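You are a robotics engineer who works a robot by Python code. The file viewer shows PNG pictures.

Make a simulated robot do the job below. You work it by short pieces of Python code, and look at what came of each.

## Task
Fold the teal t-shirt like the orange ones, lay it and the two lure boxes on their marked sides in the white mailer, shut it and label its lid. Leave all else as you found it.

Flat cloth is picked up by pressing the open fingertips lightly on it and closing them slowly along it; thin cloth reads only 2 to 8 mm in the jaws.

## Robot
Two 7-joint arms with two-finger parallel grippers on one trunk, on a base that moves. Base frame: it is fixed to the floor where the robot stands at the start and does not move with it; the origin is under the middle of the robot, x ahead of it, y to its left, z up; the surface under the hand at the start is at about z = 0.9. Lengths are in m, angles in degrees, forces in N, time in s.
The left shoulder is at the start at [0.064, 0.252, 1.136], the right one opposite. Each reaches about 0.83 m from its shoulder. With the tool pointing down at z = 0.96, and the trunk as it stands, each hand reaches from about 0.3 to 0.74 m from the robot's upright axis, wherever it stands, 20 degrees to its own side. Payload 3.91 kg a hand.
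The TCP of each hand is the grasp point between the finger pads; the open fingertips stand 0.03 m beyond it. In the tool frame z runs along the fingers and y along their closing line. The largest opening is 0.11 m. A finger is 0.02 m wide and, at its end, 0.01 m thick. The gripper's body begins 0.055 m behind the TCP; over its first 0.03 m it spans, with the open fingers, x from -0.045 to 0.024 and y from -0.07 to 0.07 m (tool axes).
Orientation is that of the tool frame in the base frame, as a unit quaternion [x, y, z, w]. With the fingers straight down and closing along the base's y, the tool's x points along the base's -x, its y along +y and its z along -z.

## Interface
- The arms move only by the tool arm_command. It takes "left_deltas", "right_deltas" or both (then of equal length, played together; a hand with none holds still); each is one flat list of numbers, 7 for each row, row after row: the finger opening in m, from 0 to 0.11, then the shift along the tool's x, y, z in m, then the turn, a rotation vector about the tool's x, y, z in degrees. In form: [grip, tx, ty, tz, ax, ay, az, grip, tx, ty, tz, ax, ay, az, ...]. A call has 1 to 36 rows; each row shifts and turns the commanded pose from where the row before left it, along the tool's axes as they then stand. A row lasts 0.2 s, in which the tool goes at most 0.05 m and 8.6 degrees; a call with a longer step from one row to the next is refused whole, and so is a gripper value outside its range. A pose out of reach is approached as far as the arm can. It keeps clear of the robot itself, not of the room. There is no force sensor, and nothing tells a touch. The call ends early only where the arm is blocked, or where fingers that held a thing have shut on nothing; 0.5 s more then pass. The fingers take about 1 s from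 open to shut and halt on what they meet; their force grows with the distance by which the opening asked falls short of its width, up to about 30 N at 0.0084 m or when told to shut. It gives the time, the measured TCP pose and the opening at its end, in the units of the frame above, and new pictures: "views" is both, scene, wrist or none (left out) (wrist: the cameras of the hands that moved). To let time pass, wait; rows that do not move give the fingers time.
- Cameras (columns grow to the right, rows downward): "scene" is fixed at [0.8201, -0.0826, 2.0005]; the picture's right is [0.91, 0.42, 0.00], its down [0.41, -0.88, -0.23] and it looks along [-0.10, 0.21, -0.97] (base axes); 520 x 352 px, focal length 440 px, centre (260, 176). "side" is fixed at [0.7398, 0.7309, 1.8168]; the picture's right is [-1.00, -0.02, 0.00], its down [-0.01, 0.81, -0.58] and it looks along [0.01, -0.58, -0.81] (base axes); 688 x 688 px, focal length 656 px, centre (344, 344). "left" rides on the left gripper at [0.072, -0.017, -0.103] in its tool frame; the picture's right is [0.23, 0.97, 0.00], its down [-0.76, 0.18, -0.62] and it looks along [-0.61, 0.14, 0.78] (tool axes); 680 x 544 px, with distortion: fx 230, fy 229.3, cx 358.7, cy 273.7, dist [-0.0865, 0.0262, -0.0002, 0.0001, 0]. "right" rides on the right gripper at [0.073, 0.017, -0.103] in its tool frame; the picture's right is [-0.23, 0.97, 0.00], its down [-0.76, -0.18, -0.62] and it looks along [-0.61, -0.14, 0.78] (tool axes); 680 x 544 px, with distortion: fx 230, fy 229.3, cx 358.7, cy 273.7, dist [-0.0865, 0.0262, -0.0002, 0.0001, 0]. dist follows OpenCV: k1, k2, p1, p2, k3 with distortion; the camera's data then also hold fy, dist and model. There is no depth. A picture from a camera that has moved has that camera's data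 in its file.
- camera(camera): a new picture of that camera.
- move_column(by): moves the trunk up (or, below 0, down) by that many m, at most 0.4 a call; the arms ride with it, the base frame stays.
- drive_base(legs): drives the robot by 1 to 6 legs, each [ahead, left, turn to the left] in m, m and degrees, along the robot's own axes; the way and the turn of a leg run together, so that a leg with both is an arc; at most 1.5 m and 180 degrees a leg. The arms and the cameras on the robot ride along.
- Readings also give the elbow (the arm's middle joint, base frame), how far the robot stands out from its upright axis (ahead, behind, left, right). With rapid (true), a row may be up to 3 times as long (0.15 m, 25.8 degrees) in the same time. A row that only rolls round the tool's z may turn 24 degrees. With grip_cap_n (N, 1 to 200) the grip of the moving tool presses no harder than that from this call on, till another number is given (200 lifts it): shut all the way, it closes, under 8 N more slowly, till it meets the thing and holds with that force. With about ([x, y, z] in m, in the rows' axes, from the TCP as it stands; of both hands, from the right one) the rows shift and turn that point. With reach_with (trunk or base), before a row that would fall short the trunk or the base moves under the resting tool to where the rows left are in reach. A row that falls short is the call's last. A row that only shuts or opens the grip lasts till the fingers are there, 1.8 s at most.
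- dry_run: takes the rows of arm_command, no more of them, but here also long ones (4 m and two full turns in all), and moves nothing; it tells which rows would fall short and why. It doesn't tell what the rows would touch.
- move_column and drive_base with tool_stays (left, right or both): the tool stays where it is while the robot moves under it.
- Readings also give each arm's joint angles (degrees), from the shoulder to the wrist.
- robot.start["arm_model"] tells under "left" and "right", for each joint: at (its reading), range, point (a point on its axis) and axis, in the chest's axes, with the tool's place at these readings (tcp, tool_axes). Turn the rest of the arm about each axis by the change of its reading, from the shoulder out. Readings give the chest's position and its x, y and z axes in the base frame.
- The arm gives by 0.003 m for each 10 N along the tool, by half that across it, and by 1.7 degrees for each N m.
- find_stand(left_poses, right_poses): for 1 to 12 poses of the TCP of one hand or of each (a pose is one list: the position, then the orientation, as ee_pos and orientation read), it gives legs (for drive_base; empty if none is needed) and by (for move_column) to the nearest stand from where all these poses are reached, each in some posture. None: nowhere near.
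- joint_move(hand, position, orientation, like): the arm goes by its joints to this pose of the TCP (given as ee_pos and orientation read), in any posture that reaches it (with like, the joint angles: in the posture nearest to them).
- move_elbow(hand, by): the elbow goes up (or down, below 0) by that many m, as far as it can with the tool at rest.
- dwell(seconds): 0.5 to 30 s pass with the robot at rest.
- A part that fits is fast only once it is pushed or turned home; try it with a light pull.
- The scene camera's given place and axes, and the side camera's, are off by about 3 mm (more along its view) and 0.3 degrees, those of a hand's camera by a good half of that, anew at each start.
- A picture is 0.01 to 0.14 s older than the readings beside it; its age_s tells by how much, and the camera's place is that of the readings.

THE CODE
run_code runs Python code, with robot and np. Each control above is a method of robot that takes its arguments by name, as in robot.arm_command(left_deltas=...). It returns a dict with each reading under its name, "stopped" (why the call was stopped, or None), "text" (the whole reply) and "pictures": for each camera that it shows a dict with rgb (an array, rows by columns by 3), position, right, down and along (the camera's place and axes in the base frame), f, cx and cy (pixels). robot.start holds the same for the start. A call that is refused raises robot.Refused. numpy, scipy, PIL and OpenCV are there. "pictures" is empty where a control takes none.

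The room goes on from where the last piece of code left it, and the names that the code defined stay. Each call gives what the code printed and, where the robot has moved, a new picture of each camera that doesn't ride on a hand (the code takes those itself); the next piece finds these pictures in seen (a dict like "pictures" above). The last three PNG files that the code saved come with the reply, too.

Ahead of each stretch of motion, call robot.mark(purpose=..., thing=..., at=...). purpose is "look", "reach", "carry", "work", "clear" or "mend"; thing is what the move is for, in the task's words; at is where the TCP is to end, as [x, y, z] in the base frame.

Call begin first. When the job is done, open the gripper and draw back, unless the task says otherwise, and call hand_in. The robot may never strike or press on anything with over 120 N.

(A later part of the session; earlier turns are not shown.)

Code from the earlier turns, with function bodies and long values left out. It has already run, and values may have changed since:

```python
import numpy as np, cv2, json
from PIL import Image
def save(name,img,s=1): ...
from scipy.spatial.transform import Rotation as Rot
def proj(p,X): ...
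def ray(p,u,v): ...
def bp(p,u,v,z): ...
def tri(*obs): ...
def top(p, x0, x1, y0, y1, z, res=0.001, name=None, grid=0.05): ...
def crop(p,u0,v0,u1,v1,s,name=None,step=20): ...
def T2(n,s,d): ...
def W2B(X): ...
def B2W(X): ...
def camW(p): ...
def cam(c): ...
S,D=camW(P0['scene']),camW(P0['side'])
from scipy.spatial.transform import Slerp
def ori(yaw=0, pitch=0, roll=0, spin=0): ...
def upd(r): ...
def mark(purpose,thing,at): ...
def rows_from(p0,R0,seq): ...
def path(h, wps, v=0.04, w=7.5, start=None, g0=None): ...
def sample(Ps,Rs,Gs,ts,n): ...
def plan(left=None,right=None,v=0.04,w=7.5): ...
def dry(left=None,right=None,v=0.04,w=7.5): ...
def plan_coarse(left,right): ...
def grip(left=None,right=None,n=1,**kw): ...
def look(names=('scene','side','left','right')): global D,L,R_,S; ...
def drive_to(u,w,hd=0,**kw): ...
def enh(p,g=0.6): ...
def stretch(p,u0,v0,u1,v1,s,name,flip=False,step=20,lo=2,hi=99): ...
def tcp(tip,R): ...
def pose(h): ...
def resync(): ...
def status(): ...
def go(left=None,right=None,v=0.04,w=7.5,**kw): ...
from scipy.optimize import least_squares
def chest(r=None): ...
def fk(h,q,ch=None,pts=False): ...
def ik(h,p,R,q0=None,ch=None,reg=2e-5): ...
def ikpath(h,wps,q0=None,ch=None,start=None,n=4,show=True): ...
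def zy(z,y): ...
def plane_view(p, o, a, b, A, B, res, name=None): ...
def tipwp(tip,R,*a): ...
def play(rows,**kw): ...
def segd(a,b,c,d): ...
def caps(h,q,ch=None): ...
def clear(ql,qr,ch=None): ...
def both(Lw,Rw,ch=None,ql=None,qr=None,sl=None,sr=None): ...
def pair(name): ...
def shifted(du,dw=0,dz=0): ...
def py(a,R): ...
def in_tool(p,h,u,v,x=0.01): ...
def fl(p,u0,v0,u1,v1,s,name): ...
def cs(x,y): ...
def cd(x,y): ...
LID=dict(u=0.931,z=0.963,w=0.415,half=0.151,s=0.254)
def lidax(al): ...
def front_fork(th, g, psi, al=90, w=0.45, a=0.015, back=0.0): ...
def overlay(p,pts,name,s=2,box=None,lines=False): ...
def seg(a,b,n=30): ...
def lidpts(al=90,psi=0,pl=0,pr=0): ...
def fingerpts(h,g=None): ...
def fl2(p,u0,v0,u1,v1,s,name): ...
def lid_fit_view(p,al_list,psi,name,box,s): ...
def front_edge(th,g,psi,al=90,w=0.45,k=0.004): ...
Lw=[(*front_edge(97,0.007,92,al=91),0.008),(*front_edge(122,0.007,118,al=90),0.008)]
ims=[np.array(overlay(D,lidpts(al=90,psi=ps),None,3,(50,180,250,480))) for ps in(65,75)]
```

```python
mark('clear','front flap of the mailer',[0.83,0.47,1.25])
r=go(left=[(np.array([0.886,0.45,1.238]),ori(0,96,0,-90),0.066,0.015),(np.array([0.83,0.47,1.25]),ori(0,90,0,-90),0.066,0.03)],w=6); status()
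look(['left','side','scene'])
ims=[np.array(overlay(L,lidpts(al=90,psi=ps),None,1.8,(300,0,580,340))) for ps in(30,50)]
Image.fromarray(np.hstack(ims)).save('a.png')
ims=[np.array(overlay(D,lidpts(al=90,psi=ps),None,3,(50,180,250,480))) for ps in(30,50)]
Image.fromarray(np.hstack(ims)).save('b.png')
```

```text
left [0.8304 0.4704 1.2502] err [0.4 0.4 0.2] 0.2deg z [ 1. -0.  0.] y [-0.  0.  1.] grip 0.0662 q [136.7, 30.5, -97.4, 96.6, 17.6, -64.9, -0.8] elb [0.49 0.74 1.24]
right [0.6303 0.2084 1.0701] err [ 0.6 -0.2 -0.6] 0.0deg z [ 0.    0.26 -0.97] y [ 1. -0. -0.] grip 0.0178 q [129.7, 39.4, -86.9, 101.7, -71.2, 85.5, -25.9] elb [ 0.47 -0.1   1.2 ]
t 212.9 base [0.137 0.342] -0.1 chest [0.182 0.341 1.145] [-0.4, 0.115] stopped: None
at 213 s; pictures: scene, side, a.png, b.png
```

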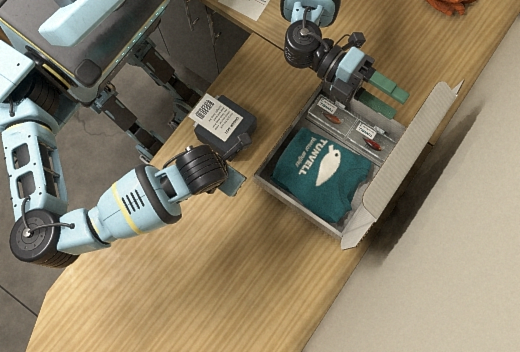

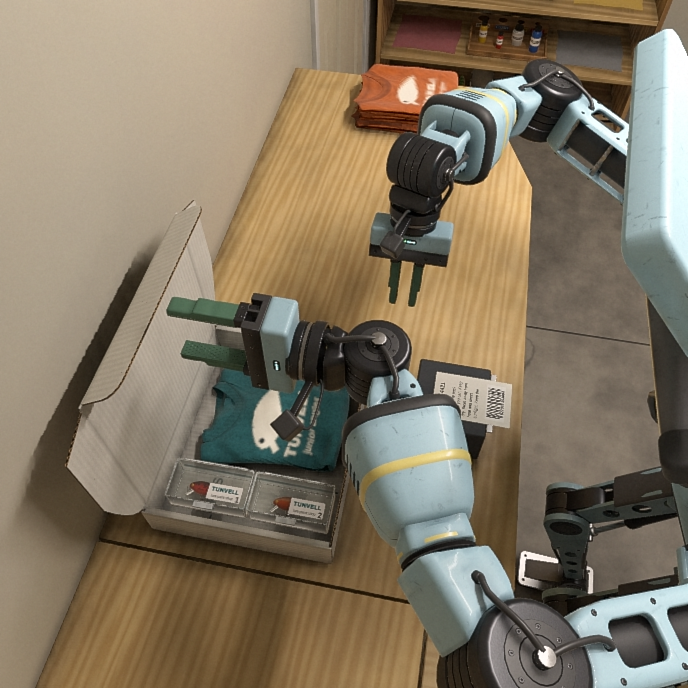

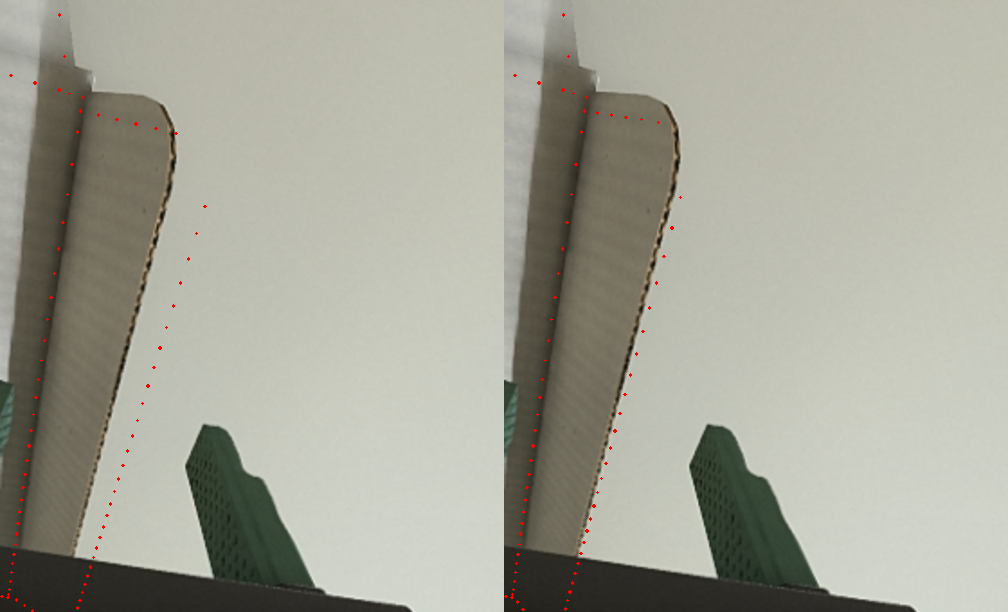

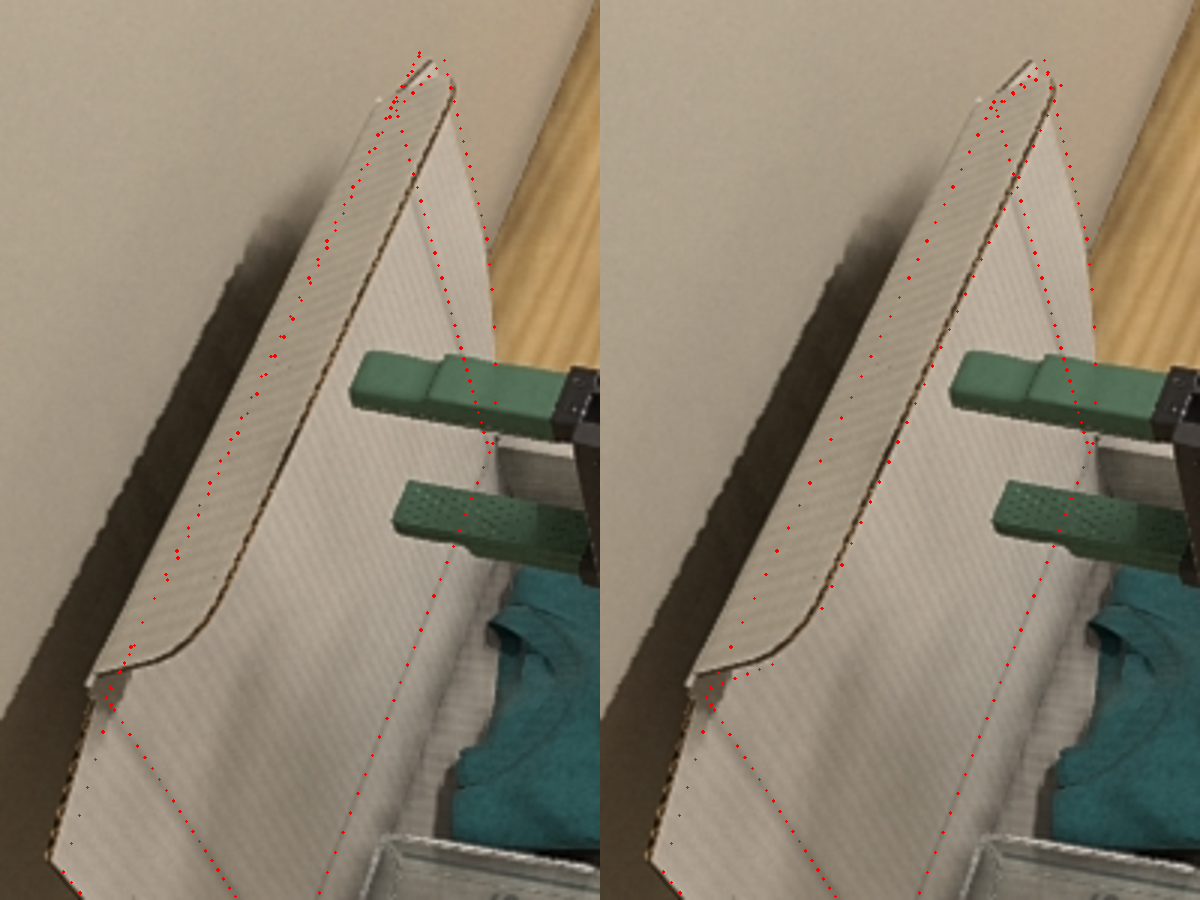

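```python
OFF={1:np.zeros(3),-1:np.zeros(3)}
def dust(sg,al,ph,pt,be,g,k=0.028,sc=0.20,off=0.0,back=0.0):
    es,n=lidax(al); W=np.array([0,1.,0])*sg
    F=lambda a:W*np.cos(np.radians(a))+n*np.sin(np.radians(a)); M=lambda a:-W*np.sin(np.radians(a))+n*np.cos(np.radians(a))
    E=np.array([LID['u'],LID['w'],LID['z']])+OFF[sg]+LID['half']*W+sc*es+0.055*F(ph)-0.0015*M(ph)
    b=np.radians(be); z=-(np.cos(b)*es+np.sin(b)*F(pt)); x=np.sin(b)*es-np.cos(b)*F(pt)
    R=np.stack([x,np.cross(z,x),z],1)
    return (E-(0.03-k+back)*z+(g/2-off)*M(pt),R,g)
def dpath(sg):
    return [dust(sg,91.5,0,48,80,0.056,off=0.009,back=0.05),dust(sg,91.5,0,45,80,0.052,off=0.008),dust(sg,91.5,0,45,80,0.036),dust(sg,90,25,52,78,0.020),dust(sg,87,50,65,74,0.012),dust(sg,82,70,81,68,0.012),dust(sg,75,85,91,62,0.012),dust(sg,60,88,92,48,0.012),dust(sg,45,90,93,35,0.012),dust(sg,31,92,95,23,0.012)]
Lw=[(np.array([0.835,0.57,1.215]),ori(-20,85,0,-135),0.06)]+dpath(1)
Rw=[(np.array([0.74,0.19,1.13]),py(45,ori(75,25,0,-200)),0.05)]+dpath(-1)
Rw[0]=(Rw[0][0],Slerp([0,1],Rot.from_matrix([pose('right')[1],Rw[1][1]]))(0.5).as_matrix(),0.05)
Lw[0]=(Lw[0][0],Slerp([0,1],Rot.from_matrix([pose('left')[1],Lw[1][1]]))(0.5).as_matrix(),0.06)
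both(Lw,Rw)
d=dry(Lw,Rw)
```

```text
left [0.835 0.57  1.215] [ 134.   52. -102.   97.    2.  -21.  -38.] err 0.000 0.0 elb [0.42 0.84 1.2 ]
right [0.74 0.19 1.13] [128.  46. -84.  93. -71.  57. -23.] err 0.000 0.0 elb [ 0.45 -0.13  1.19]
   clearance 0.329
left [0.887 0.641 1.174] [ 134.   46. -109.   62.   -9.   30.  -69.] err 0.000 0.0 elb [0.44 0.81 1.2 ]
right [0.887 0.189 1.174] [121.  37. -84.  72. -70.  21. -19.] err 0.000 0.0 elb [ 0.48 -0.09  1.16]
   clearance 0.389
left [0.924 0.61  1.165] [ 130.   35. -108.   45.   -4.   38.  -74.] err 0.000 0.0 elb [0.48 0.76 1.19]
right [0.924 0.22  1.165] [119.  26. -81.  55. -55.  26. -39.] err 0.000 0.0 elb [ 0.51 -0.03  1.15]
   clearance 0.325
left [0.924 0.61  1.165] [ 130.   35. -108.   45.   -4.   38.  -74.] err 0.000 0.0 elb [0.48 0.76 1.19]
right [0.924 0.22  1.165] [119.  26. -81.  55. -55.  26. -39.] err 0.000 0.0 elb [ 0.51 -0.03  1.15]
   clearance 0.325
left [0.901 0.61  1.164] [ 134.   42. -111.   64.  -14.   21.  -63.] err 0.000 0.0 elb [0.46 0.8  1.21]
right [0.901 0.22  1.164] [122.  32. -88.  70. -89.  19.   1.] err 0.000 0.0 elb [ 0.5  -0.06  1.17]
   clearance 0.317
left [0.875 0.598 1.162] [ 153.   39. -138.   83.  -22.   -4.  -38.] err 0.000 0.0 elb [0.43 0.79 1.28]
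right [0.875 0.232 1.162] [ 123.   33.  -87.   84. -139.   33.   54.] err 0.000 0.0 elb [ 0.49 -0.07  1.17]
   clearance 0.246
left [0.85  0.581 1.155] [ 162.   31. -147.   96.   17.  -28.  -60.] err 0.000 0.0 elb [0.42 0.75 1.33]
right [0.85  0.249 1.155] [ 124.   28.  -88.   91. -154.   58.   74.] err 0.000 0.0 elb [ 0.51 -0.04  1.17]
   clearance 0.157
left [0.825 0.566 1.144] [ 162.   28. -146.  104.   24.  -45.  -57.] err 0.000 0.0 elb [0.43 0.73 1.33]
right [0.825 0.264 1.144] [ 123.   24.  -90.   95. -160.   74.   84.] err 0.000 0.0 elb [ 0.52 -0.02  1.17]
   clearance 0.100
left [0.782 0.563 1.11 ] [ 161.   30. -146.  114.   17.  -56.  -51.] err 0.000 0.0 elb [0.43 0.75 1.33]
right [0.782 0.267 1.11 ] [ 122.   25.  -94.  105. -164.   81.   92.] err 0.000 0.0 elb [ 0.51 -0.03  1.16]
   clearance 0.092
left [0.749 0.561 1.067] [ 156.   32. -147.  122.    9.  -67.  -45.] err 0.000 0.0 elb [0.44 0.76 1.3 ]
right [0.749 0.269 1.067] [ 133.   22. -114.  112. -164.   84.  114.] err 0.000 0.0 elb [ 0.51 -0.01  1.21]
   clearance 0.088
left [0.73  0.56  1.021] [ 148.   32. -147.  124.    2.  -76.  -40.] err 0.000 0.0 elb [0.46 0.76 1.27]
right [0.73  0.27  1.021] [ 139.   13. -130.  114. -164.   87.  134.] err 0.000 0.0 elb [0.51 0.04 1.24]
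   clearance 0.084
26 rows: every row is in reach
at 213 s; pictures: scene, side
```

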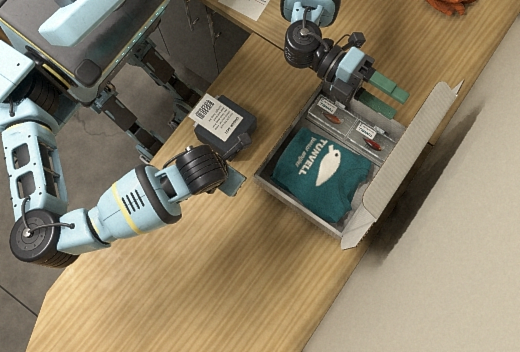

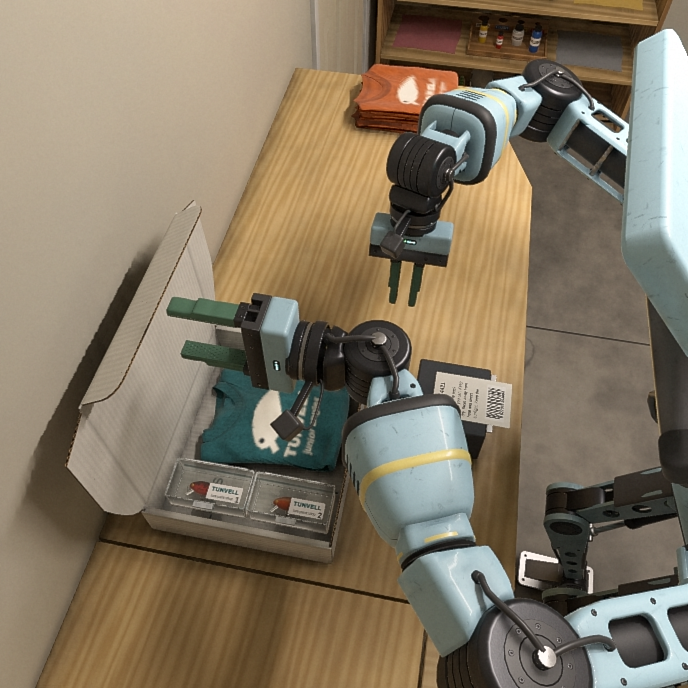

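```python
def dpath(sg):
    return [dust(sg,91.5,0,52,62,0.06,off=0.009,back=0.045),dust(sg,91.5,0,50,62,0.058,off=0.008),dust(sg,91.5,0,50,62,0.042),dust(sg,90,25,56,61,0.023),dust(sg,87,50,67,60,0.013),dust(sg,82,70,81,57,0.012),dust(sg,75,85,91,53,0.012),dust(sg,60,88,92,44,0.012),dust(sg,45,90,93,34,0.012),dust(sg,31,92,95,23,0.012)]
def mid(h,wp,p,s=0.5,g=0.06): return (np.array(p),Slerp([0,1],Rot.from_matrix([pose(h)[1],wp[1]]))(s).as_matrix(),g)
Lw=dpath(1);Rw=dpath(-1)
Lw=[mid('left',Lw[0],[0.84,0.57,1.23])]+Lw; Rw=[mid('right',Rw[0],[0.77,0.19,1.14])]+Rw
both(Lw,Rw)
d=dry(Lw,Rw)
```

```text
left [0.84 0.57 1.23] [ 139.   50. -102.   92.   49.  -20.  -80.] err 0.000 0.0 elb [0.42 0.83 1.22]
right [0.77 0.19 1.14] [130.  38. -85.  80. -72.  68. -22.] err 0.000 0.0 elb [ 0.47 -0.09  1.2 ]
   clearance 0.311
left [0.893 0.63  1.187] [ 131.   45.  -90.   75.   90.  -39. -172.] err 0.022 13.7 elb [0.45 0.81 1.2 ]
right [0.893 0.2   1.187] [128.  29. -85.  62. -80.  44.  -5.] err 0.000 0.0 elb [ 0.5  -0.04  1.2 ]
   clearance 0.312
left [0.923 0.606 1.165] [ 130.   40.  -94.   69.   90.  -33. -172.] err 0.026 15.7 elb [0.47 0.79 1.2 ]
right [0.923 0.224 1.165] [126.  20. -84.  48. -74.  43. -17.] err 0.000 0.0 elb [0.52 0.   1.19]
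   clearance 0.268
left [0.923 0.606 1.165] [ 130.   40.  -94.   69.   90.  -33. -172.] err 0.026 15.7 elb [0.47 0.79 1.2 ]
right [0.923 0.224 1.165] [126.  20. -84.  48. -74.  43. -17.] err 0.000 0.0 elb [0.52 0.   1.19]
   clearance 0.268
left [0.901 0.608 1.165] [ 131.   42.  -94.   72.   90.  -36. -172.] err 0.023 14.0 elb [0.46 0.8  1.2 ]
right [0.901 0.222 1.165] [127.  26. -87.  63. -90.  40.   5.] err 0.000 0.0 elb [ 0.51 -0.03  1.19]
   clearance 0.266
left [0.875 0.597 1.162] [ 131.   44.  -94.   78.   82.  -37. -163.] err 0.010 6.1 elb [0.45 0.81 1.2 ]
right [0.875 0.233 1.162] [ 129.   29.  -89.   78. -117.   44.   39.] err 0.000 0.0 elb [ 0.5  -0.04  1.2 ]
   clearance 0.231
left [0.85  0.581 1.156] [ 132.   45.  -96.   91.   52.  -48. -125.] err 0.000 0.0 elb [0.45 0.81 1.2 ]
right [0.85  0.249 1.156] [ 130.   26.  -92.   86. -136.   59.   66.] err 0.000 0.0 elb [ 0.51 -0.03  1.2 ]
   clearance 0.155
left [0.825 0.566 1.144] [ 132.   44.  -97.  100.   38.  -60. -105.] err 0.000 0.0 elb [0.45 0.8  1.2 ]
right [0.825 0.264 1.144] [ 129.   23.  -93.   92. -145.   72.   82.] err 0.000 0.0 elb [ 0.51 -0.01  1.2 ]
   clearance 0.100
left [0.782 0.563 1.11 ] [ 129.   48. -100.  114.   23.  -66.  -92.] err 0.000 0.0 elb [0.44 0.82 1.18]
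right [0.782 0.267 1.11 ] [ 127.   25.  -97.  105. -157.   79.   93.] err 0.000 0.0 elb [ 0.51 -0.02  1.19]
   clearance 0.093
left [0.749 0.561 1.067] [ 124.   50. -105.  121.    7.  -71.  -81.] err 0.000 0.0 elb [0.43 0.83 1.16]
right [0.749 0.269 1.067] [ 131.   23. -111.  112. -164.   84.  111.] err 0.000 0.0 elb [ 0.51 -0.01  1.2 ]
   clearance 0.088
left [0.73  0.56  1.021] [ 118.   50. -109.  124.   -5.  -75.  -72.] err 0.000 0.0 elb [0.44 0.83 1.13]
right [0.73  0.27  1.021] [ 139.   13. -130.  114. -164.   87.  134.] err 0.000 0.0 elb [0.51 0.04 1.24]
   clearance 0.084
26 rows: left hand would fall short: row 25, 26 (row 25: joint 3, 5 at its end (1 is at the shoulder); short by 0.03 m and 3.0 degrees; another posture of the arm reaches the last pose; with reach_with the robot looks for a place from which the rows are in reach)
at 213 s; pictures: scene, side
```

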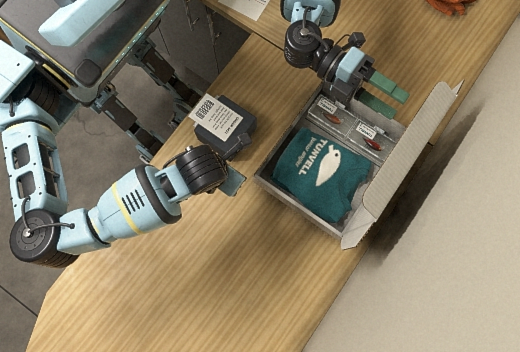

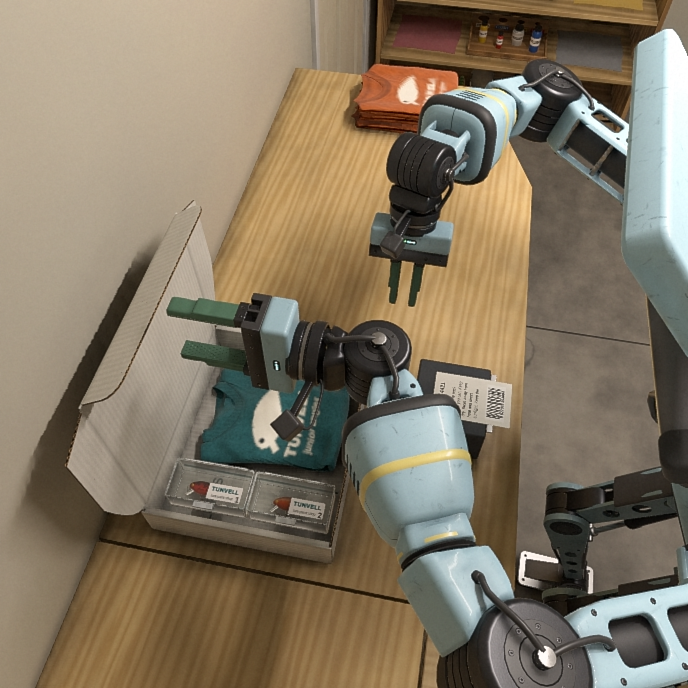

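```python
def dpath(sg):
    B=[84,84,84,83,81,75,67,52,37,23] if sg>0 else [64,64,64,63,61,58,54,44,34,23]
    T=[(91.5,0,49,0.056,0.009,0.045),(91.5,0,47,0.054,0.008,0),(91.5,0,47,0.038,0,0),(90,25,54,0.022,0,0),(87,50,66,0.013,0,0),(82,70,81,0.012,0,0),(75,85,91,0.012,0,0),(60,88,92,0.012,0,0),(45,90,93,0.012,0,0),(31,92,95,0.012,0,0)]
    return [dust(sg,a,ph,pt,b,g_,off=o,back=bk) for (a,ph,pt,g_,o,bk),b in zip(T,B)]
Lw=dpath(1);Rw=dpath(-1)
Lw=[mid('left',Lw[0],[0.84,0.57,1.215])]+Lw; Rw=[mid('right',Rw[0],[0.77,0.19,1.14])]+Rw
both(Lw,Rw)
d=dry(Lw,Rw)
if 'every row' in d['text']:
    mark('reach','side flaps of the mailer lid',Lw[2][0])
    r=go(Lw[:2],Rw[:2],v=0.04,w=7.5); status()
    look()
    overlay(L,lidpts(al=91.5,psi=56),'a.png',1.5); overlay(R_,lidpts(al=91.5,psi=56),'b.png',1.5)
```

```text
left [0.84  0.57  1.215] [ 133.   51. -102.   97.   -4.  -23.  -32.] err 0.000 0.0 elb [0.42 0.83 1.2 ]
right [0.77 0.19 1.14] [130.  38. -84.  80. -71.  67. -25.] err 0.000 0.0 elb [ 0.47 -0.09  1.2 ]
   clearance 0.313
left [0.89  0.637 1.17 ] [128.  47. -99.  63. -14.  27. -69.] err 0.000 0.0 elb [0.44 0.82 1.18]
right [0.894 0.196 1.186] [127.  29. -84.  61. -75.  42. -13.] err 0.000 0.0 elb [ 0.5  -0.05  1.2 ]
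   clearance 0.379
left [0.923 0.608 1.164] [125.  38. -98.  50. -10.  32. -74.] err 0.000 0.0 elb [0.48 0.77 1.17]
right [0.923 0.222 1.165] [125.  21. -84.  47. -68.  43. -24.] err 0.000 0.0 elb [ 0.52 -0.    1.19]
   clearance 0.325
left [0.923 0.608 1.164] [125.  38. -98.  50. -10.  32. -74.] err 0.000 0.0 elb [0.48 0.77 1.17]
right [0.923 0.222 1.165] [125.  21. -84.  47. -68.  43. -24.] err 0.000 0.0 elb [ 0.52 -0.    1.19]
   clearance 0.325
left [0.901 0.609 1.164] [ 128.   45. -101.   68.  -19.   16.  -63.] err 0.000 0.0 elb [0.45 0.81 1.18]
right [0.901 0.221 1.165] [127.  27. -87.  63. -87.  38.   2.] err 0.000 0.0 elb [ 0.51 -0.04  1.19]
   clearance 0.306
left [0.875 0.597 1.162] [ 143.   45. -123.   86.  -11.  -10.  -59.] err 0.000 0.0 elb [0.43 0.81 1.23]
right [0.875 0.233 1.162] [ 129.   29.  -90.   78. -117.   43.   39.] err 0.000 0.0 elb [ 0.5  -0.05  1.2 ]
   clearance 0.241
left [0.85  0.581 1.155] [ 148.   42. -127.   98.   11.  -37.  -73.] err 0.000 0.0 elb [0.43 0.8  1.26]
right [0.85  0.249 1.156] [ 129.   26.  -92.   87. -137.   59.   67.] err 0.000 0.0 elb [ 0.51 -0.03  1.2 ]
   clearance 0.158
left [0.825 0.566 1.143] [ 148.   39. -126.  105.   16.  -55.  -72.] err 0.000 0.0 elb [0.44 0.79 1.26]
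right [0.825 0.264 1.144] [ 129.   23.  -94.   92. -146.   72.   82.] err 0.000 0.0 elb [ 0.51 -0.01  1.2 ]
   clearance 0.101
left [0.782 0.563 1.11 ] [ 147.   42. -128.  115.   11.  -63.  -67.] err 0.000 0.0 elb [0.44 0.8  1.25]
right [0.782 0.267 1.11 ] [ 126.   25.  -97.  105. -157.   79.   93.] err 0.000 0.0 elb [ 0.51 -0.02  1.19]
   clearance 0.093
left [0.749 0.561 1.067] [ 144.   42. -131.  122.    5.  -71.  -61.] err 0.000 0.0 elb [0.44 0.8  1.24]
right [0.749 0.269 1.067] [ 131.   23. -111.  112. -164.   84.  111.] err 0.000 0.0 elb [ 0.51 -0.01  1.2 ]
   clearance 0.088
left [0.73  0.56  1.021] [ 139.   41. -134.  124.   -1.  -76.  -54.] err 0.000 0.0 elb [0.45 0.8  1.22]
right [0.73  0.27  1.021] [ 139.   13. -130.  114. -164.   87.  134.] err 0.000 0.0 elb [0.51 0.04 1.24]
   clearance 0.084
25 rows: every row is in reach
left [0.8904 0.6376 1.17  ] err [ 0.3  0.3 -0.1] 0.2deg z [ 0.75 -0.65 -0.12] y [-0.66 -0.75  0.02] grip 0.0573 q [118.0, 46.9, -81.0, 63.1, -35.4, 30.0, -56.8] elb [0.45 0.82 1.15]
right [0.8942 0.1957 1.1853] err [ 0.3  0.1 -0.3] 0.1deg z [ 0.67  0.59 -0.46] y [ 0.66 -0.76 -0.02] grip 0.0566 q [124.1, 28.9, -77.1, 60.4, -80.6, 45.6, -11.6] elb [ 0.5  -0.05  1.18]
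t 216.3 base [0.137 0.342] -0.1 chest [0.182 0.341 1.145] [-0.4, 0.115] stopped: None
at 216 s; pictures: scene, side, a.png, b.png
```

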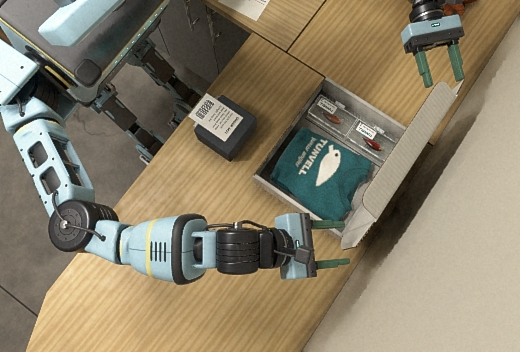

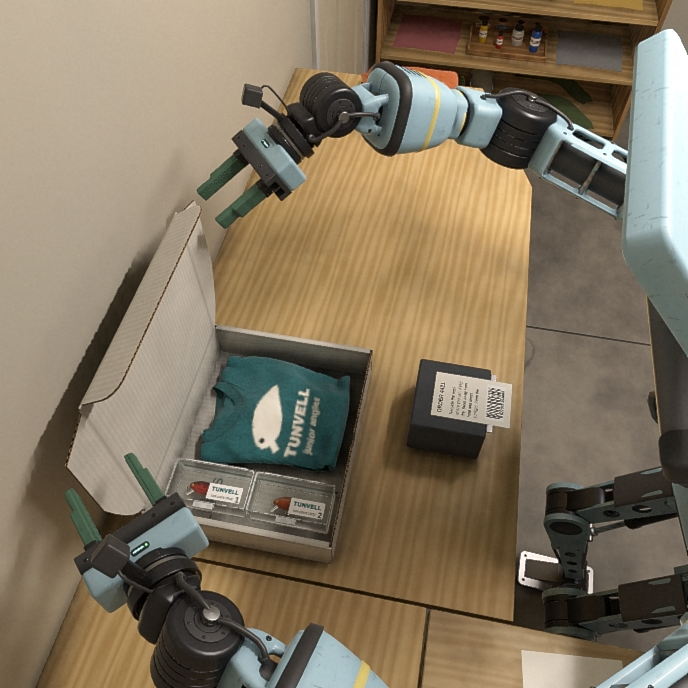

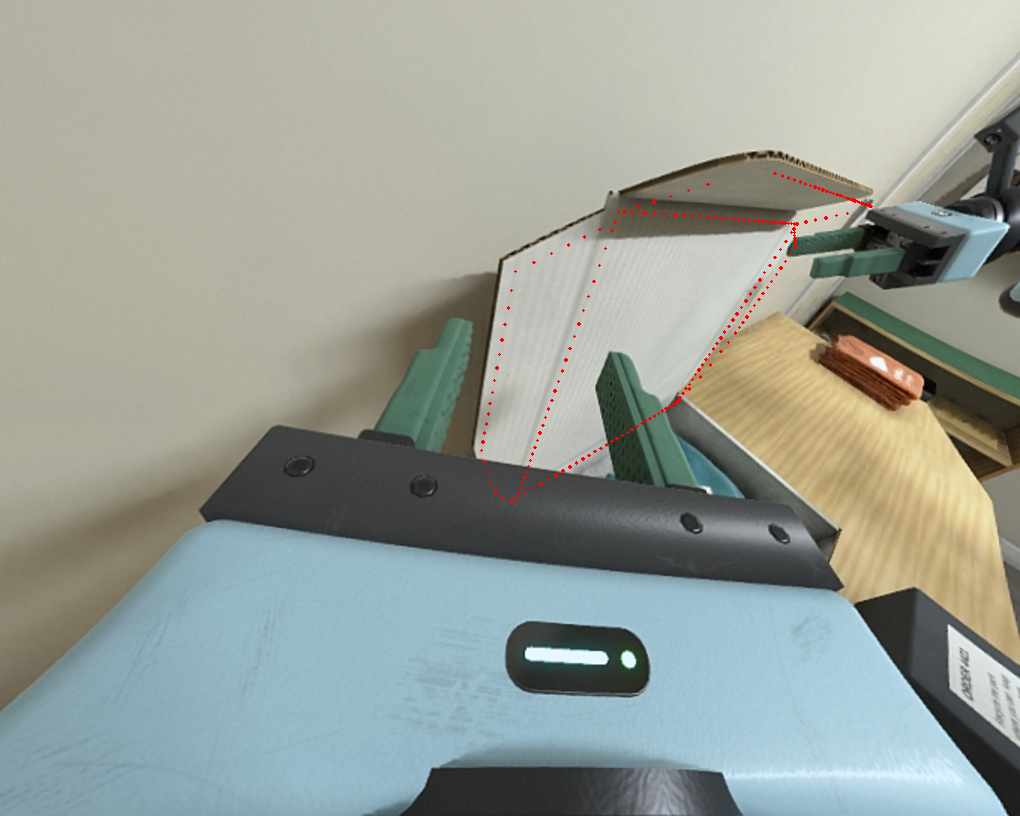

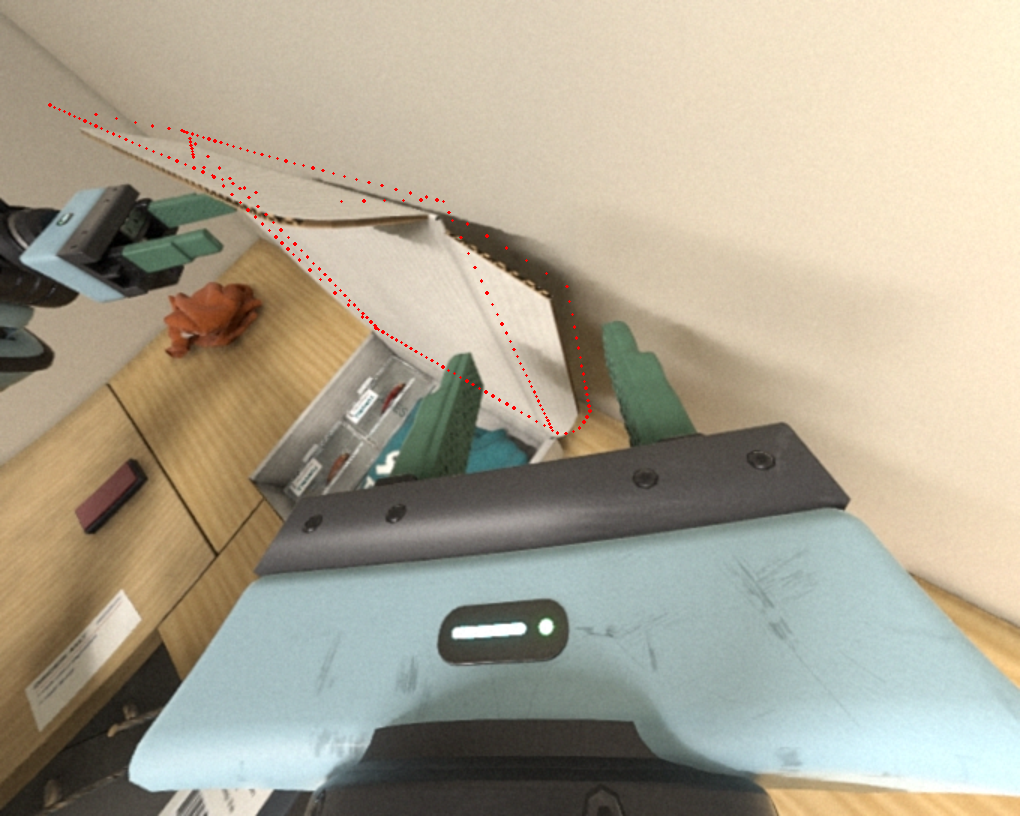

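```python
def LP(al,s,lat,d=0,ph=0):
    es,n=lidax(al); sg=np.sign(lat); W=np.array([0,1.,0])
    return np.array([LID['u'],LID['w'],LID['z']])+s*es+lat*W+d*(sg*W*np.cos(np.radians(ph))+n*np.sin(np.radians(ph)))
def fitoff(p,obs,at,sr=0.6,st=0.008):
    X=np.array([o[0] for o in obs]); U=np.array([o[1] for o in obs],float)
    def T(x,X): return Rot.from_rotvec(x[3:]).apply(X-at)+at+x[:3]
    def f(x): return np.r_[((proj(p,T(x,X))-U)/1.0).ravel(),x[:3]/st,x[3:]/np.radians(sr)]
    s=least_squares(f,np.zeros(6),x_scale=[.001]*3+[.01]*3); print('off',(s.x[:3]*1000).round(1),'rot',np.degrees(s.x[3:]).round(2),'res',s.fun[:2*len(obs)].round(1)); return s.x[:3]
px=lambda x,y:(x/1.5-0.5,y/1.5-0.5)
al=91.5
oL=fitoff(L,[(LP(al,0.257,0.153),px(609,193)),(LP(al,0.229,0.151,0.055),px(500,261)),(LP(al,0.255,-0.151),px(795,212)),(LP(al,0,-0.156),px(677,397)),(np.array([0.672,0.256,0.965]),px(839,530))],LP(al,0.2,0.2))
oR=fitoff(R_,[(LP(al,0.257,-0.153),px(436,215)),(LP(al,0.229,-0.151,0.055),px(550,296)),(LP(al,0,-0.156),px(556,437)),(LP(al,0,0.156),px(372,330)),(np.array([0.672,0.578,0.965]),px(250,482))],LP(al,0.2,-0.2))
a=overlay(D,lidpts(al=91.5,psi=56)+fingerpts('left')+fingerpts('right'),None,2.6,(40,160,280,560))
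b=overlay(S,lidpts(al=91.5,psi=56)+fingerpts('left')+fingerpts('right'),None,4,(300,30,480,290))
Image.fromarray(np.hstack([np.array(a),np.array(b)])).save('a.png')
a=overlay(L,fingerpts('left'),None,3,(260,150,480,320));b=overlay(R_,fingerpts('right'),None,3,(260,150,480,320))
Image.fromarray(np.hstack([np.array(a),np.array(b)])).save('b.png')
```

```text
off [3.  5.9 4.5] rot [-0.44 -0.2   0.52] res [-0.7 -0.7  0.6  0.3  0.3  1.3 -0.5 -1.1  0.5  0.3]
off [-3.2  6.1 -5.3] rot [-0.3  -0.21  0.59] res [-1.  -1.1  1.6  1.3 -2.7 -1.7  1.9  2.2 -0.1 -0.8]
at 216 s; pictures: a.png, b.png
```

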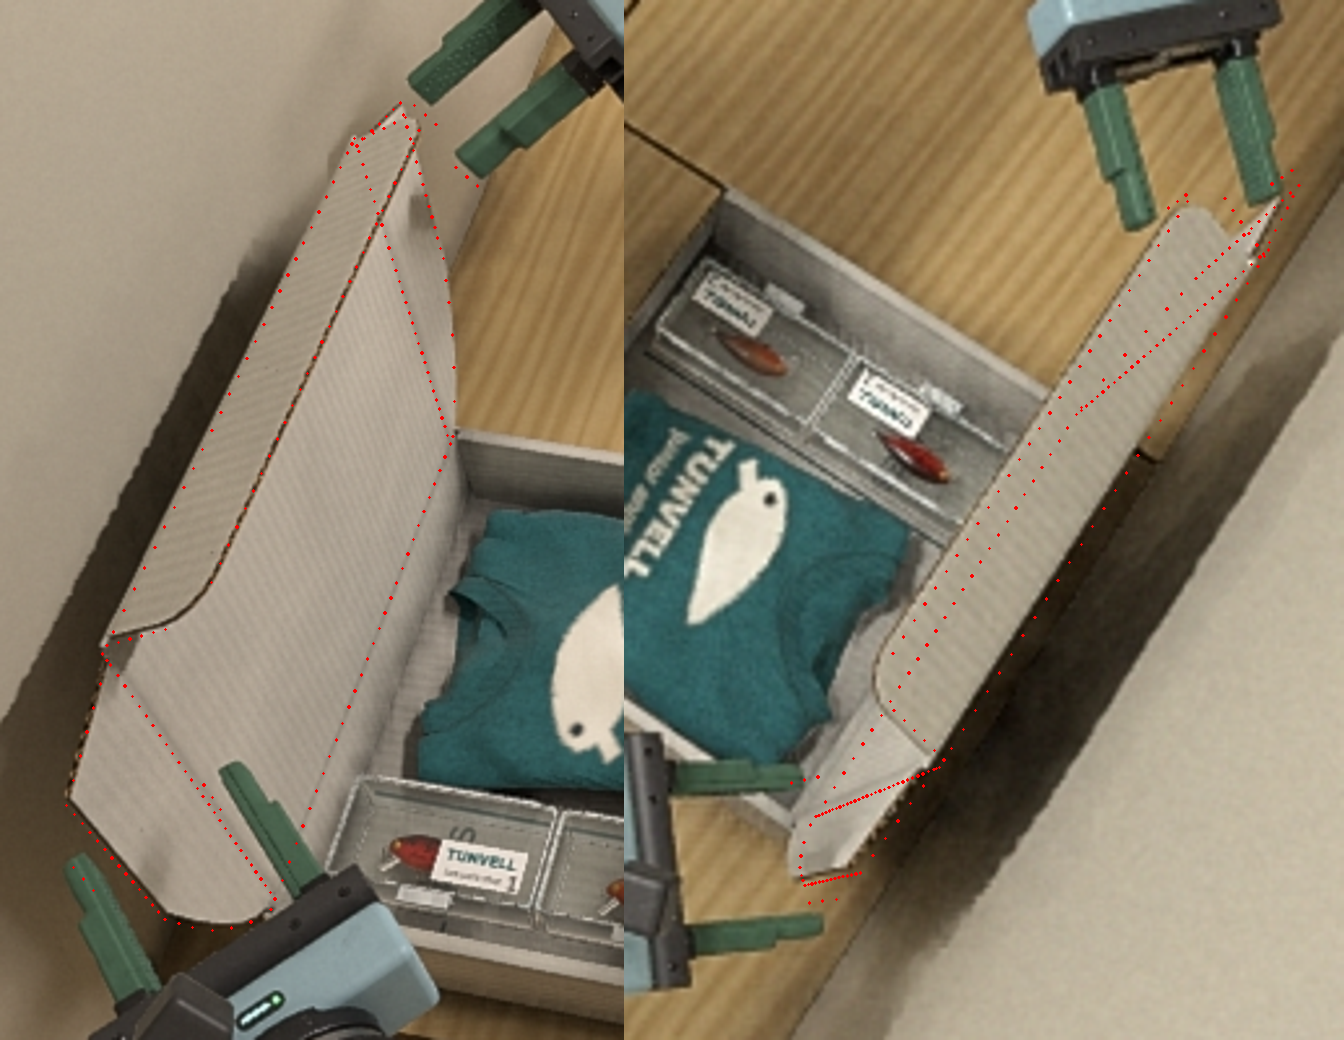

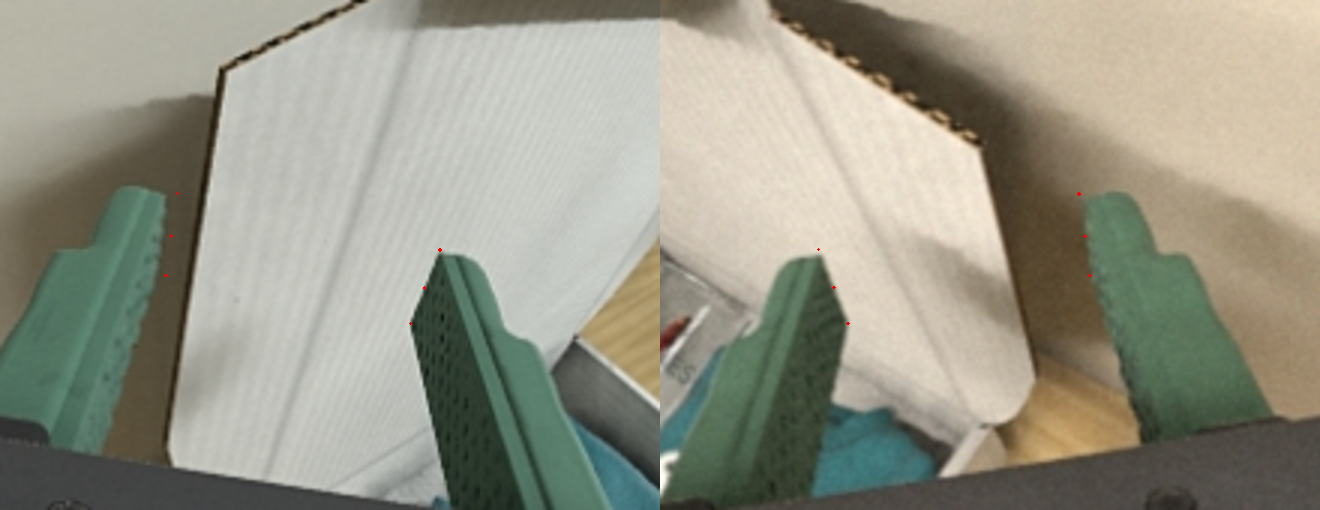

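```python
OFF[1]=np.array([0.003,0.0055,0.004]); OFF[-1]=np.array([-0.003,0.0055,-0.005])
Lw=dpath(1);Rw=dpath(-1)
r=go([(*Lw[1],0.02)],[(*Rw[1],0.02)],grip_cap_n=25); status()
look()
a=overlay(L,[],None,3,(260,120,480,320));b=overlay(R_,[],None,3,(260,120,480,320))
Image.fromarray(np.hstack([np.array(a),np.array(b)])).save('a.png')
sp=[0.005,0.007,0.008,0.009]
mark('work','side flaps of the mailer lid',Lw[5][0])
Lw2=[(*x,v) for x,v in zip(Lw[2:6],sp)];Rw2=[(*x,v) for x,v in zip(Rw[2:6],sp)]
d=dry(Lw2,Rw2,w=4)
if 'every row' in d['text']:
    r=go(Lw2,Rw2,w=4); status()
    look()
    a=overlay(L,[],None,2,(200,60,560,340));b=overlay(R_,[],None,2,(160,60,520,340))
    Image.fromarray(np.hstack([np.array(a),np.array(b)])).save('b.png')
    a=overlay(D,lidpts(82,56,70,70),None,2.6,(40,160,380,560))
    b=overlay(S,lidpts(82,56,70,70),None,4,(250,30,480,290))
    Image.fromarray(np.hstack([np.array(a),np.array(b)])).save('c.png')
```

```text
left [0.9269 0.6141 1.1687] err [0.6 0.1 0.2] 0.2deg z [ 0.72 -0.68 -0.12] y [-0.68 -0.73  0.02] grip 0.0542 q [117.2, 36.4, -77.4, 47.3, -34.0, 36.8, -62.5] elb [0.49 0.77 1.14]
right [0.9215 0.2262 1.1595] err [ 1.  -1.  -0.6] 0.2deg z [ 0.64  0.61 -0.46] y [ 0.68 -0.73 -0.02] grip 0.0538 q [121.4, 20.5, -74.8, 48.1, -77.6, 45.3, -21.2] elb [0.52 0.   1.17]
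t 217.9 base [0.137 0.342] -0.1 chest [0.182 0.341 1.145] [-0.4, 0.115] stopped: None
11 rows: every row is in reach
left [0.8527 0.5889 1.16  ] err [0.1 2.8 1. ] 0.5deg z [ 0.98 -0.15 -0.12] y [-0.16 -0.99 -0.02] grip 0.0117 q [159.5, 33.6, -146.5, 97.0, 1.2, -33.8, -48.2] elb [0.43 0.76 1.31]
right [0.8482 0.2522 1.1507] err [ 1.4 -2.7  0.1] 0.5deg z [ 0.91  0.13 -0.4 ] y [ 0.15 -0.99  0.02] grip 0.0115 q [131.6, 25.8, -95.7, 87.7, -137.3, 57.3, 70.6] elb [ 0.5  -0.03  1.21]
t 220.7 base [0.137 0.342] -0.1 chest [0.182 0.341 1.145] [-0.4, 0.115] stopped: None
at 221 s; pictures: scene, side, a.png, b.png, c.png
```

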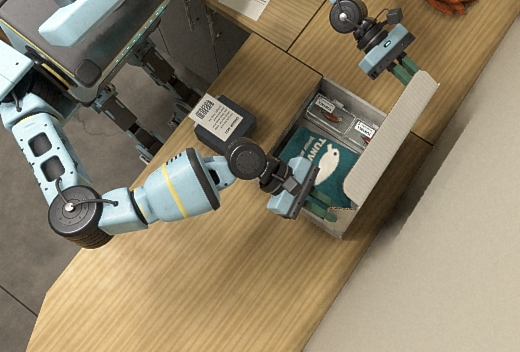

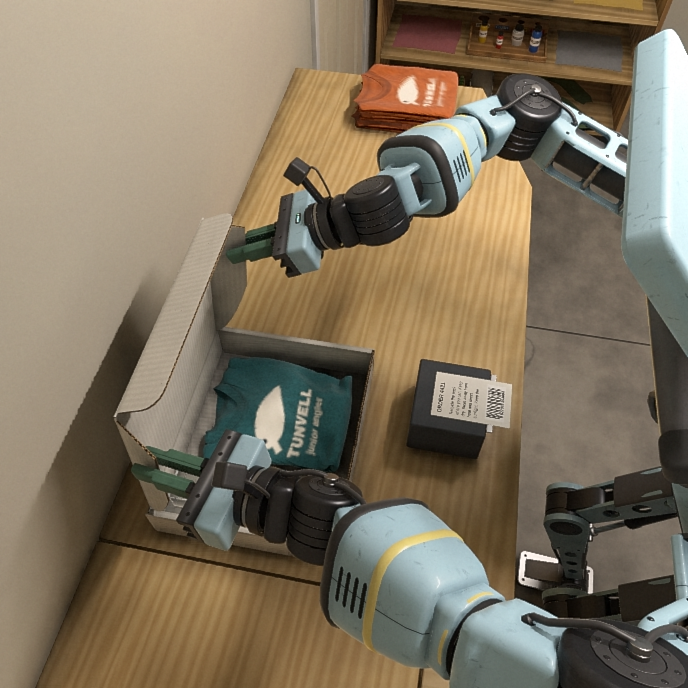

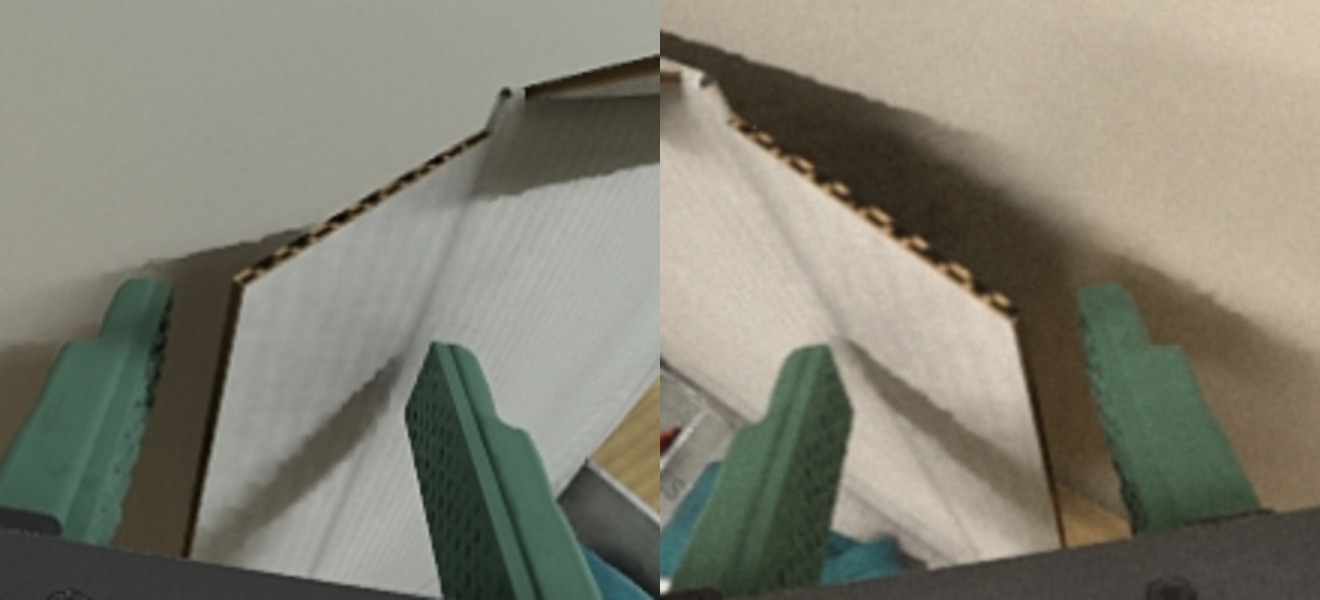

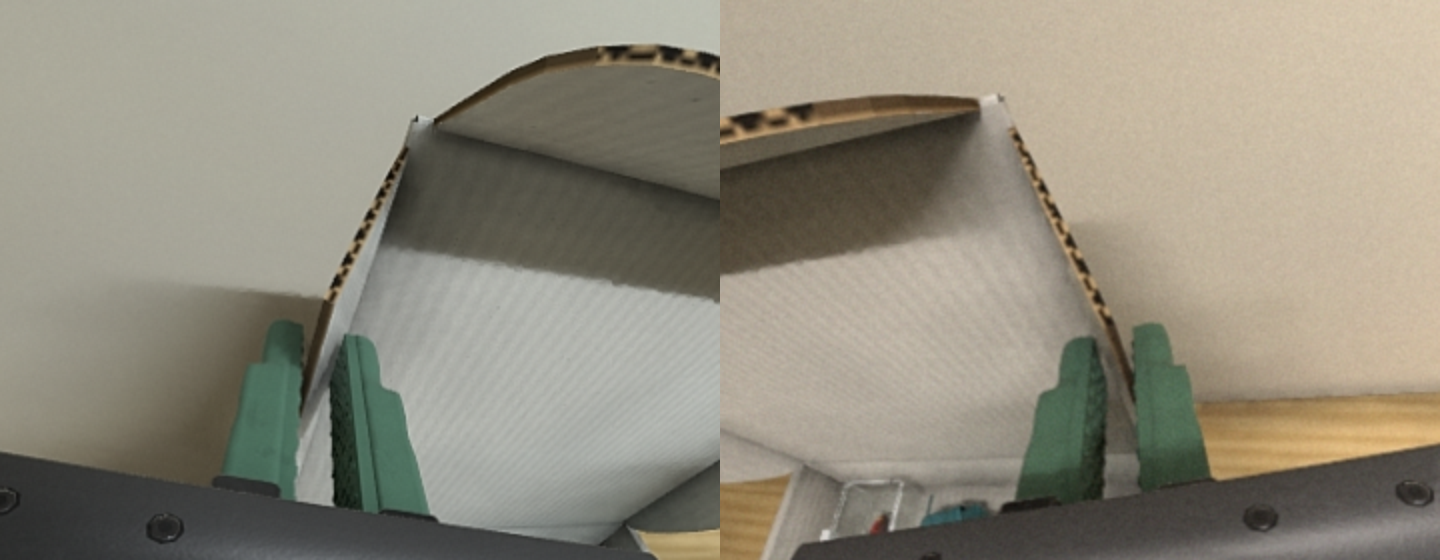

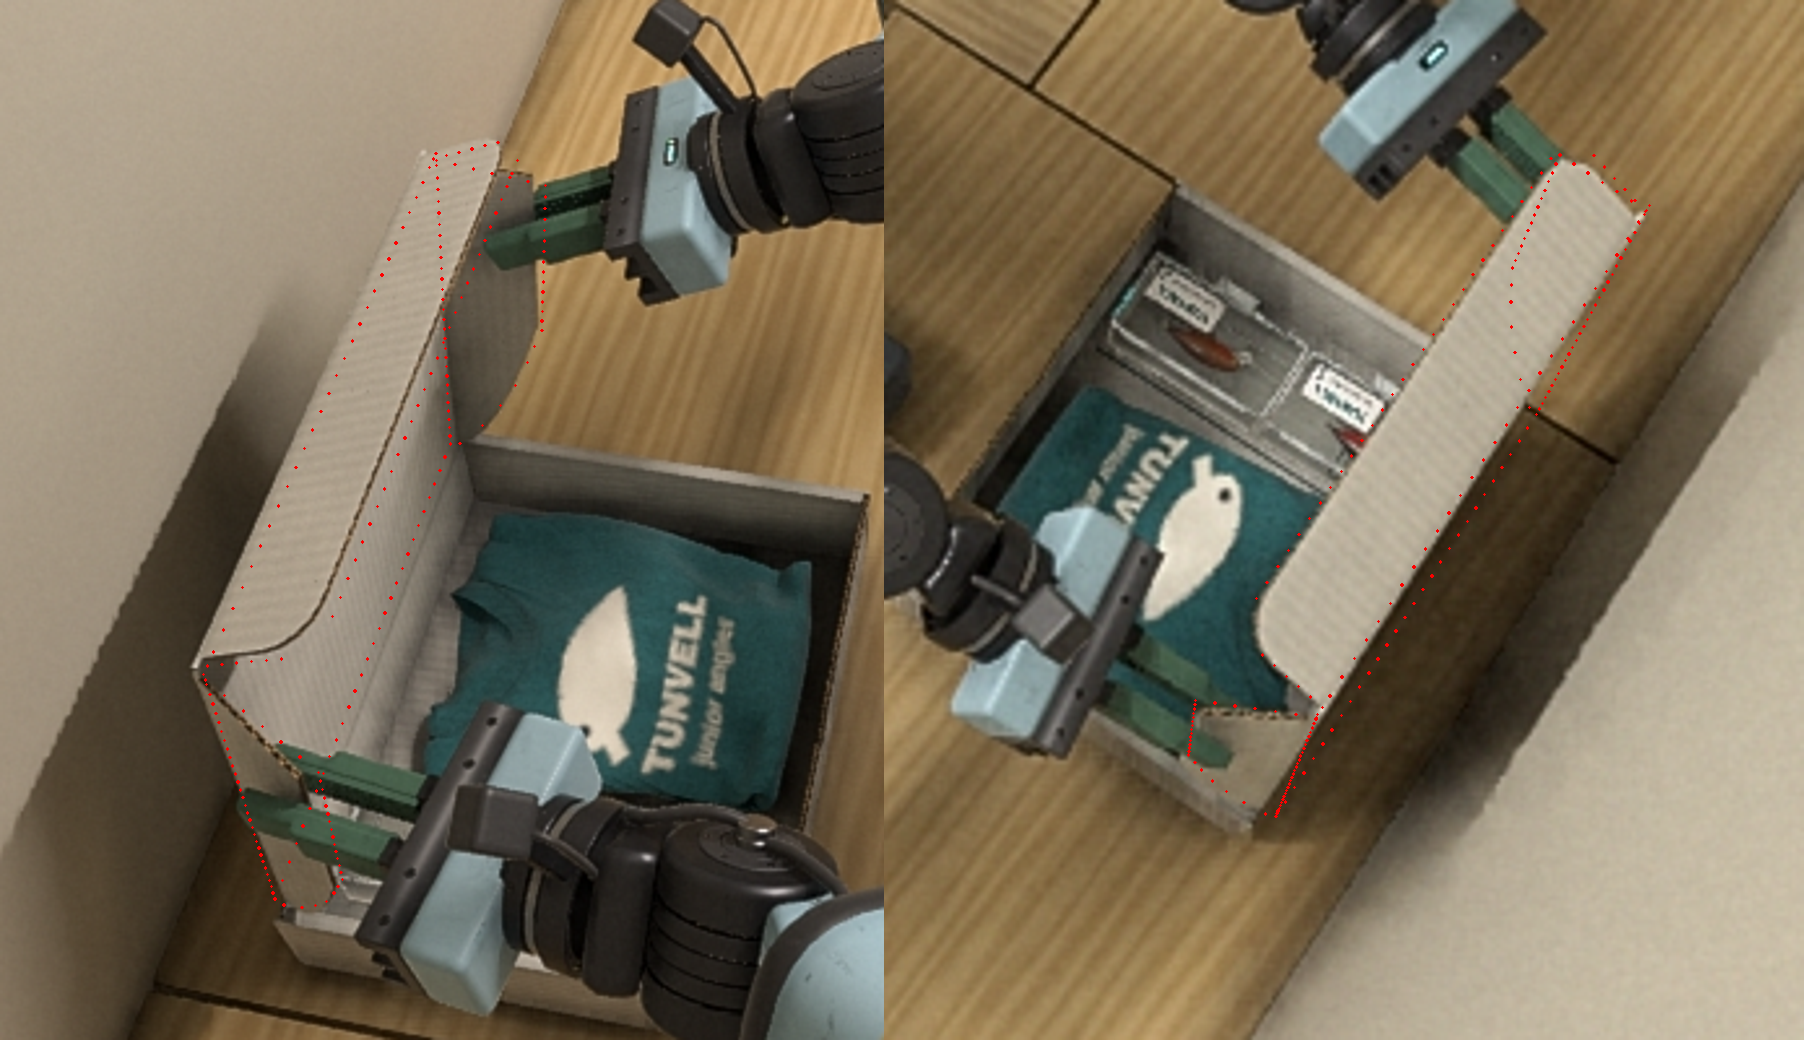

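```python
LID['u']=0.929
def dseq(T):
    return [[(*dust(sg,a,ph,pt,(bl if sg>0 else br),0.012),v) for (a,ph,pt,bl,br,v) in T] for sg in(1,-1)]
T=[(75,86,92,67,54,0.014),(60,91,94,52,44,0.02),(45,93,96,37,34,0.02),(31,95,97,23,23,0.015)]
Lw,Rw=dseq(T)
d=dry(Lw,Rw,w=5)
if 'every row' in d['text']:
    mark('work','lid of the mailer',Lw[-1][0])
    r=go(Lw[:3],Rw[:3],w=5); status()
    look()
    a=overlay(L,[],None,2,(200,60,560,340));b=overlay(R_,[],None,2,(160,60,520,340))
    Image.fromarray(np.hstack([np.array(a),np.array(b)])).save('b.png')
    a=overlay(D,lidpts(45,56,90,90),None,2.6,(100,200,440,600))
    b=overlay(S,lidpts(45,56,90,90),None,4,(220,20,450,280))
    Image.fromarray(np.hstack([np.array(a),np.array(b)])).save('c.png')
```

```text
12 rows: every row is in reach
left [0.7506 0.5658 1.0721] err [0.5 1.8 0.8] 0.4deg z [ 0.99  0.07 -0.14] y [ 0.08 -0.99  0.08] grip 0.0115 q [140.3, 44.2, -125.5, 121.2, 6.5, -72.6, -62.5] elb [0.44 0.81 1.22]
right [0.7455 0.2747 1.0623] err [ 1.3 -2.2 -0.1] 0.3deg z [ 0.98 -0.06 -0.19] y [-0.07 -0.99 -0.08] grip 0.0112 q [129.0, 21.3, -110.1, 111.5, -164.1, 87.0, 112.9] elb [ 0.52 -0.01  1.19]
t 222.8 base [0.137 0.342] -0.1 chest [0.182 0.341 1.145] [-0.4, 0.115] stopped: None
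at 223 s; pictures: scene, side, b.png, c.png
```

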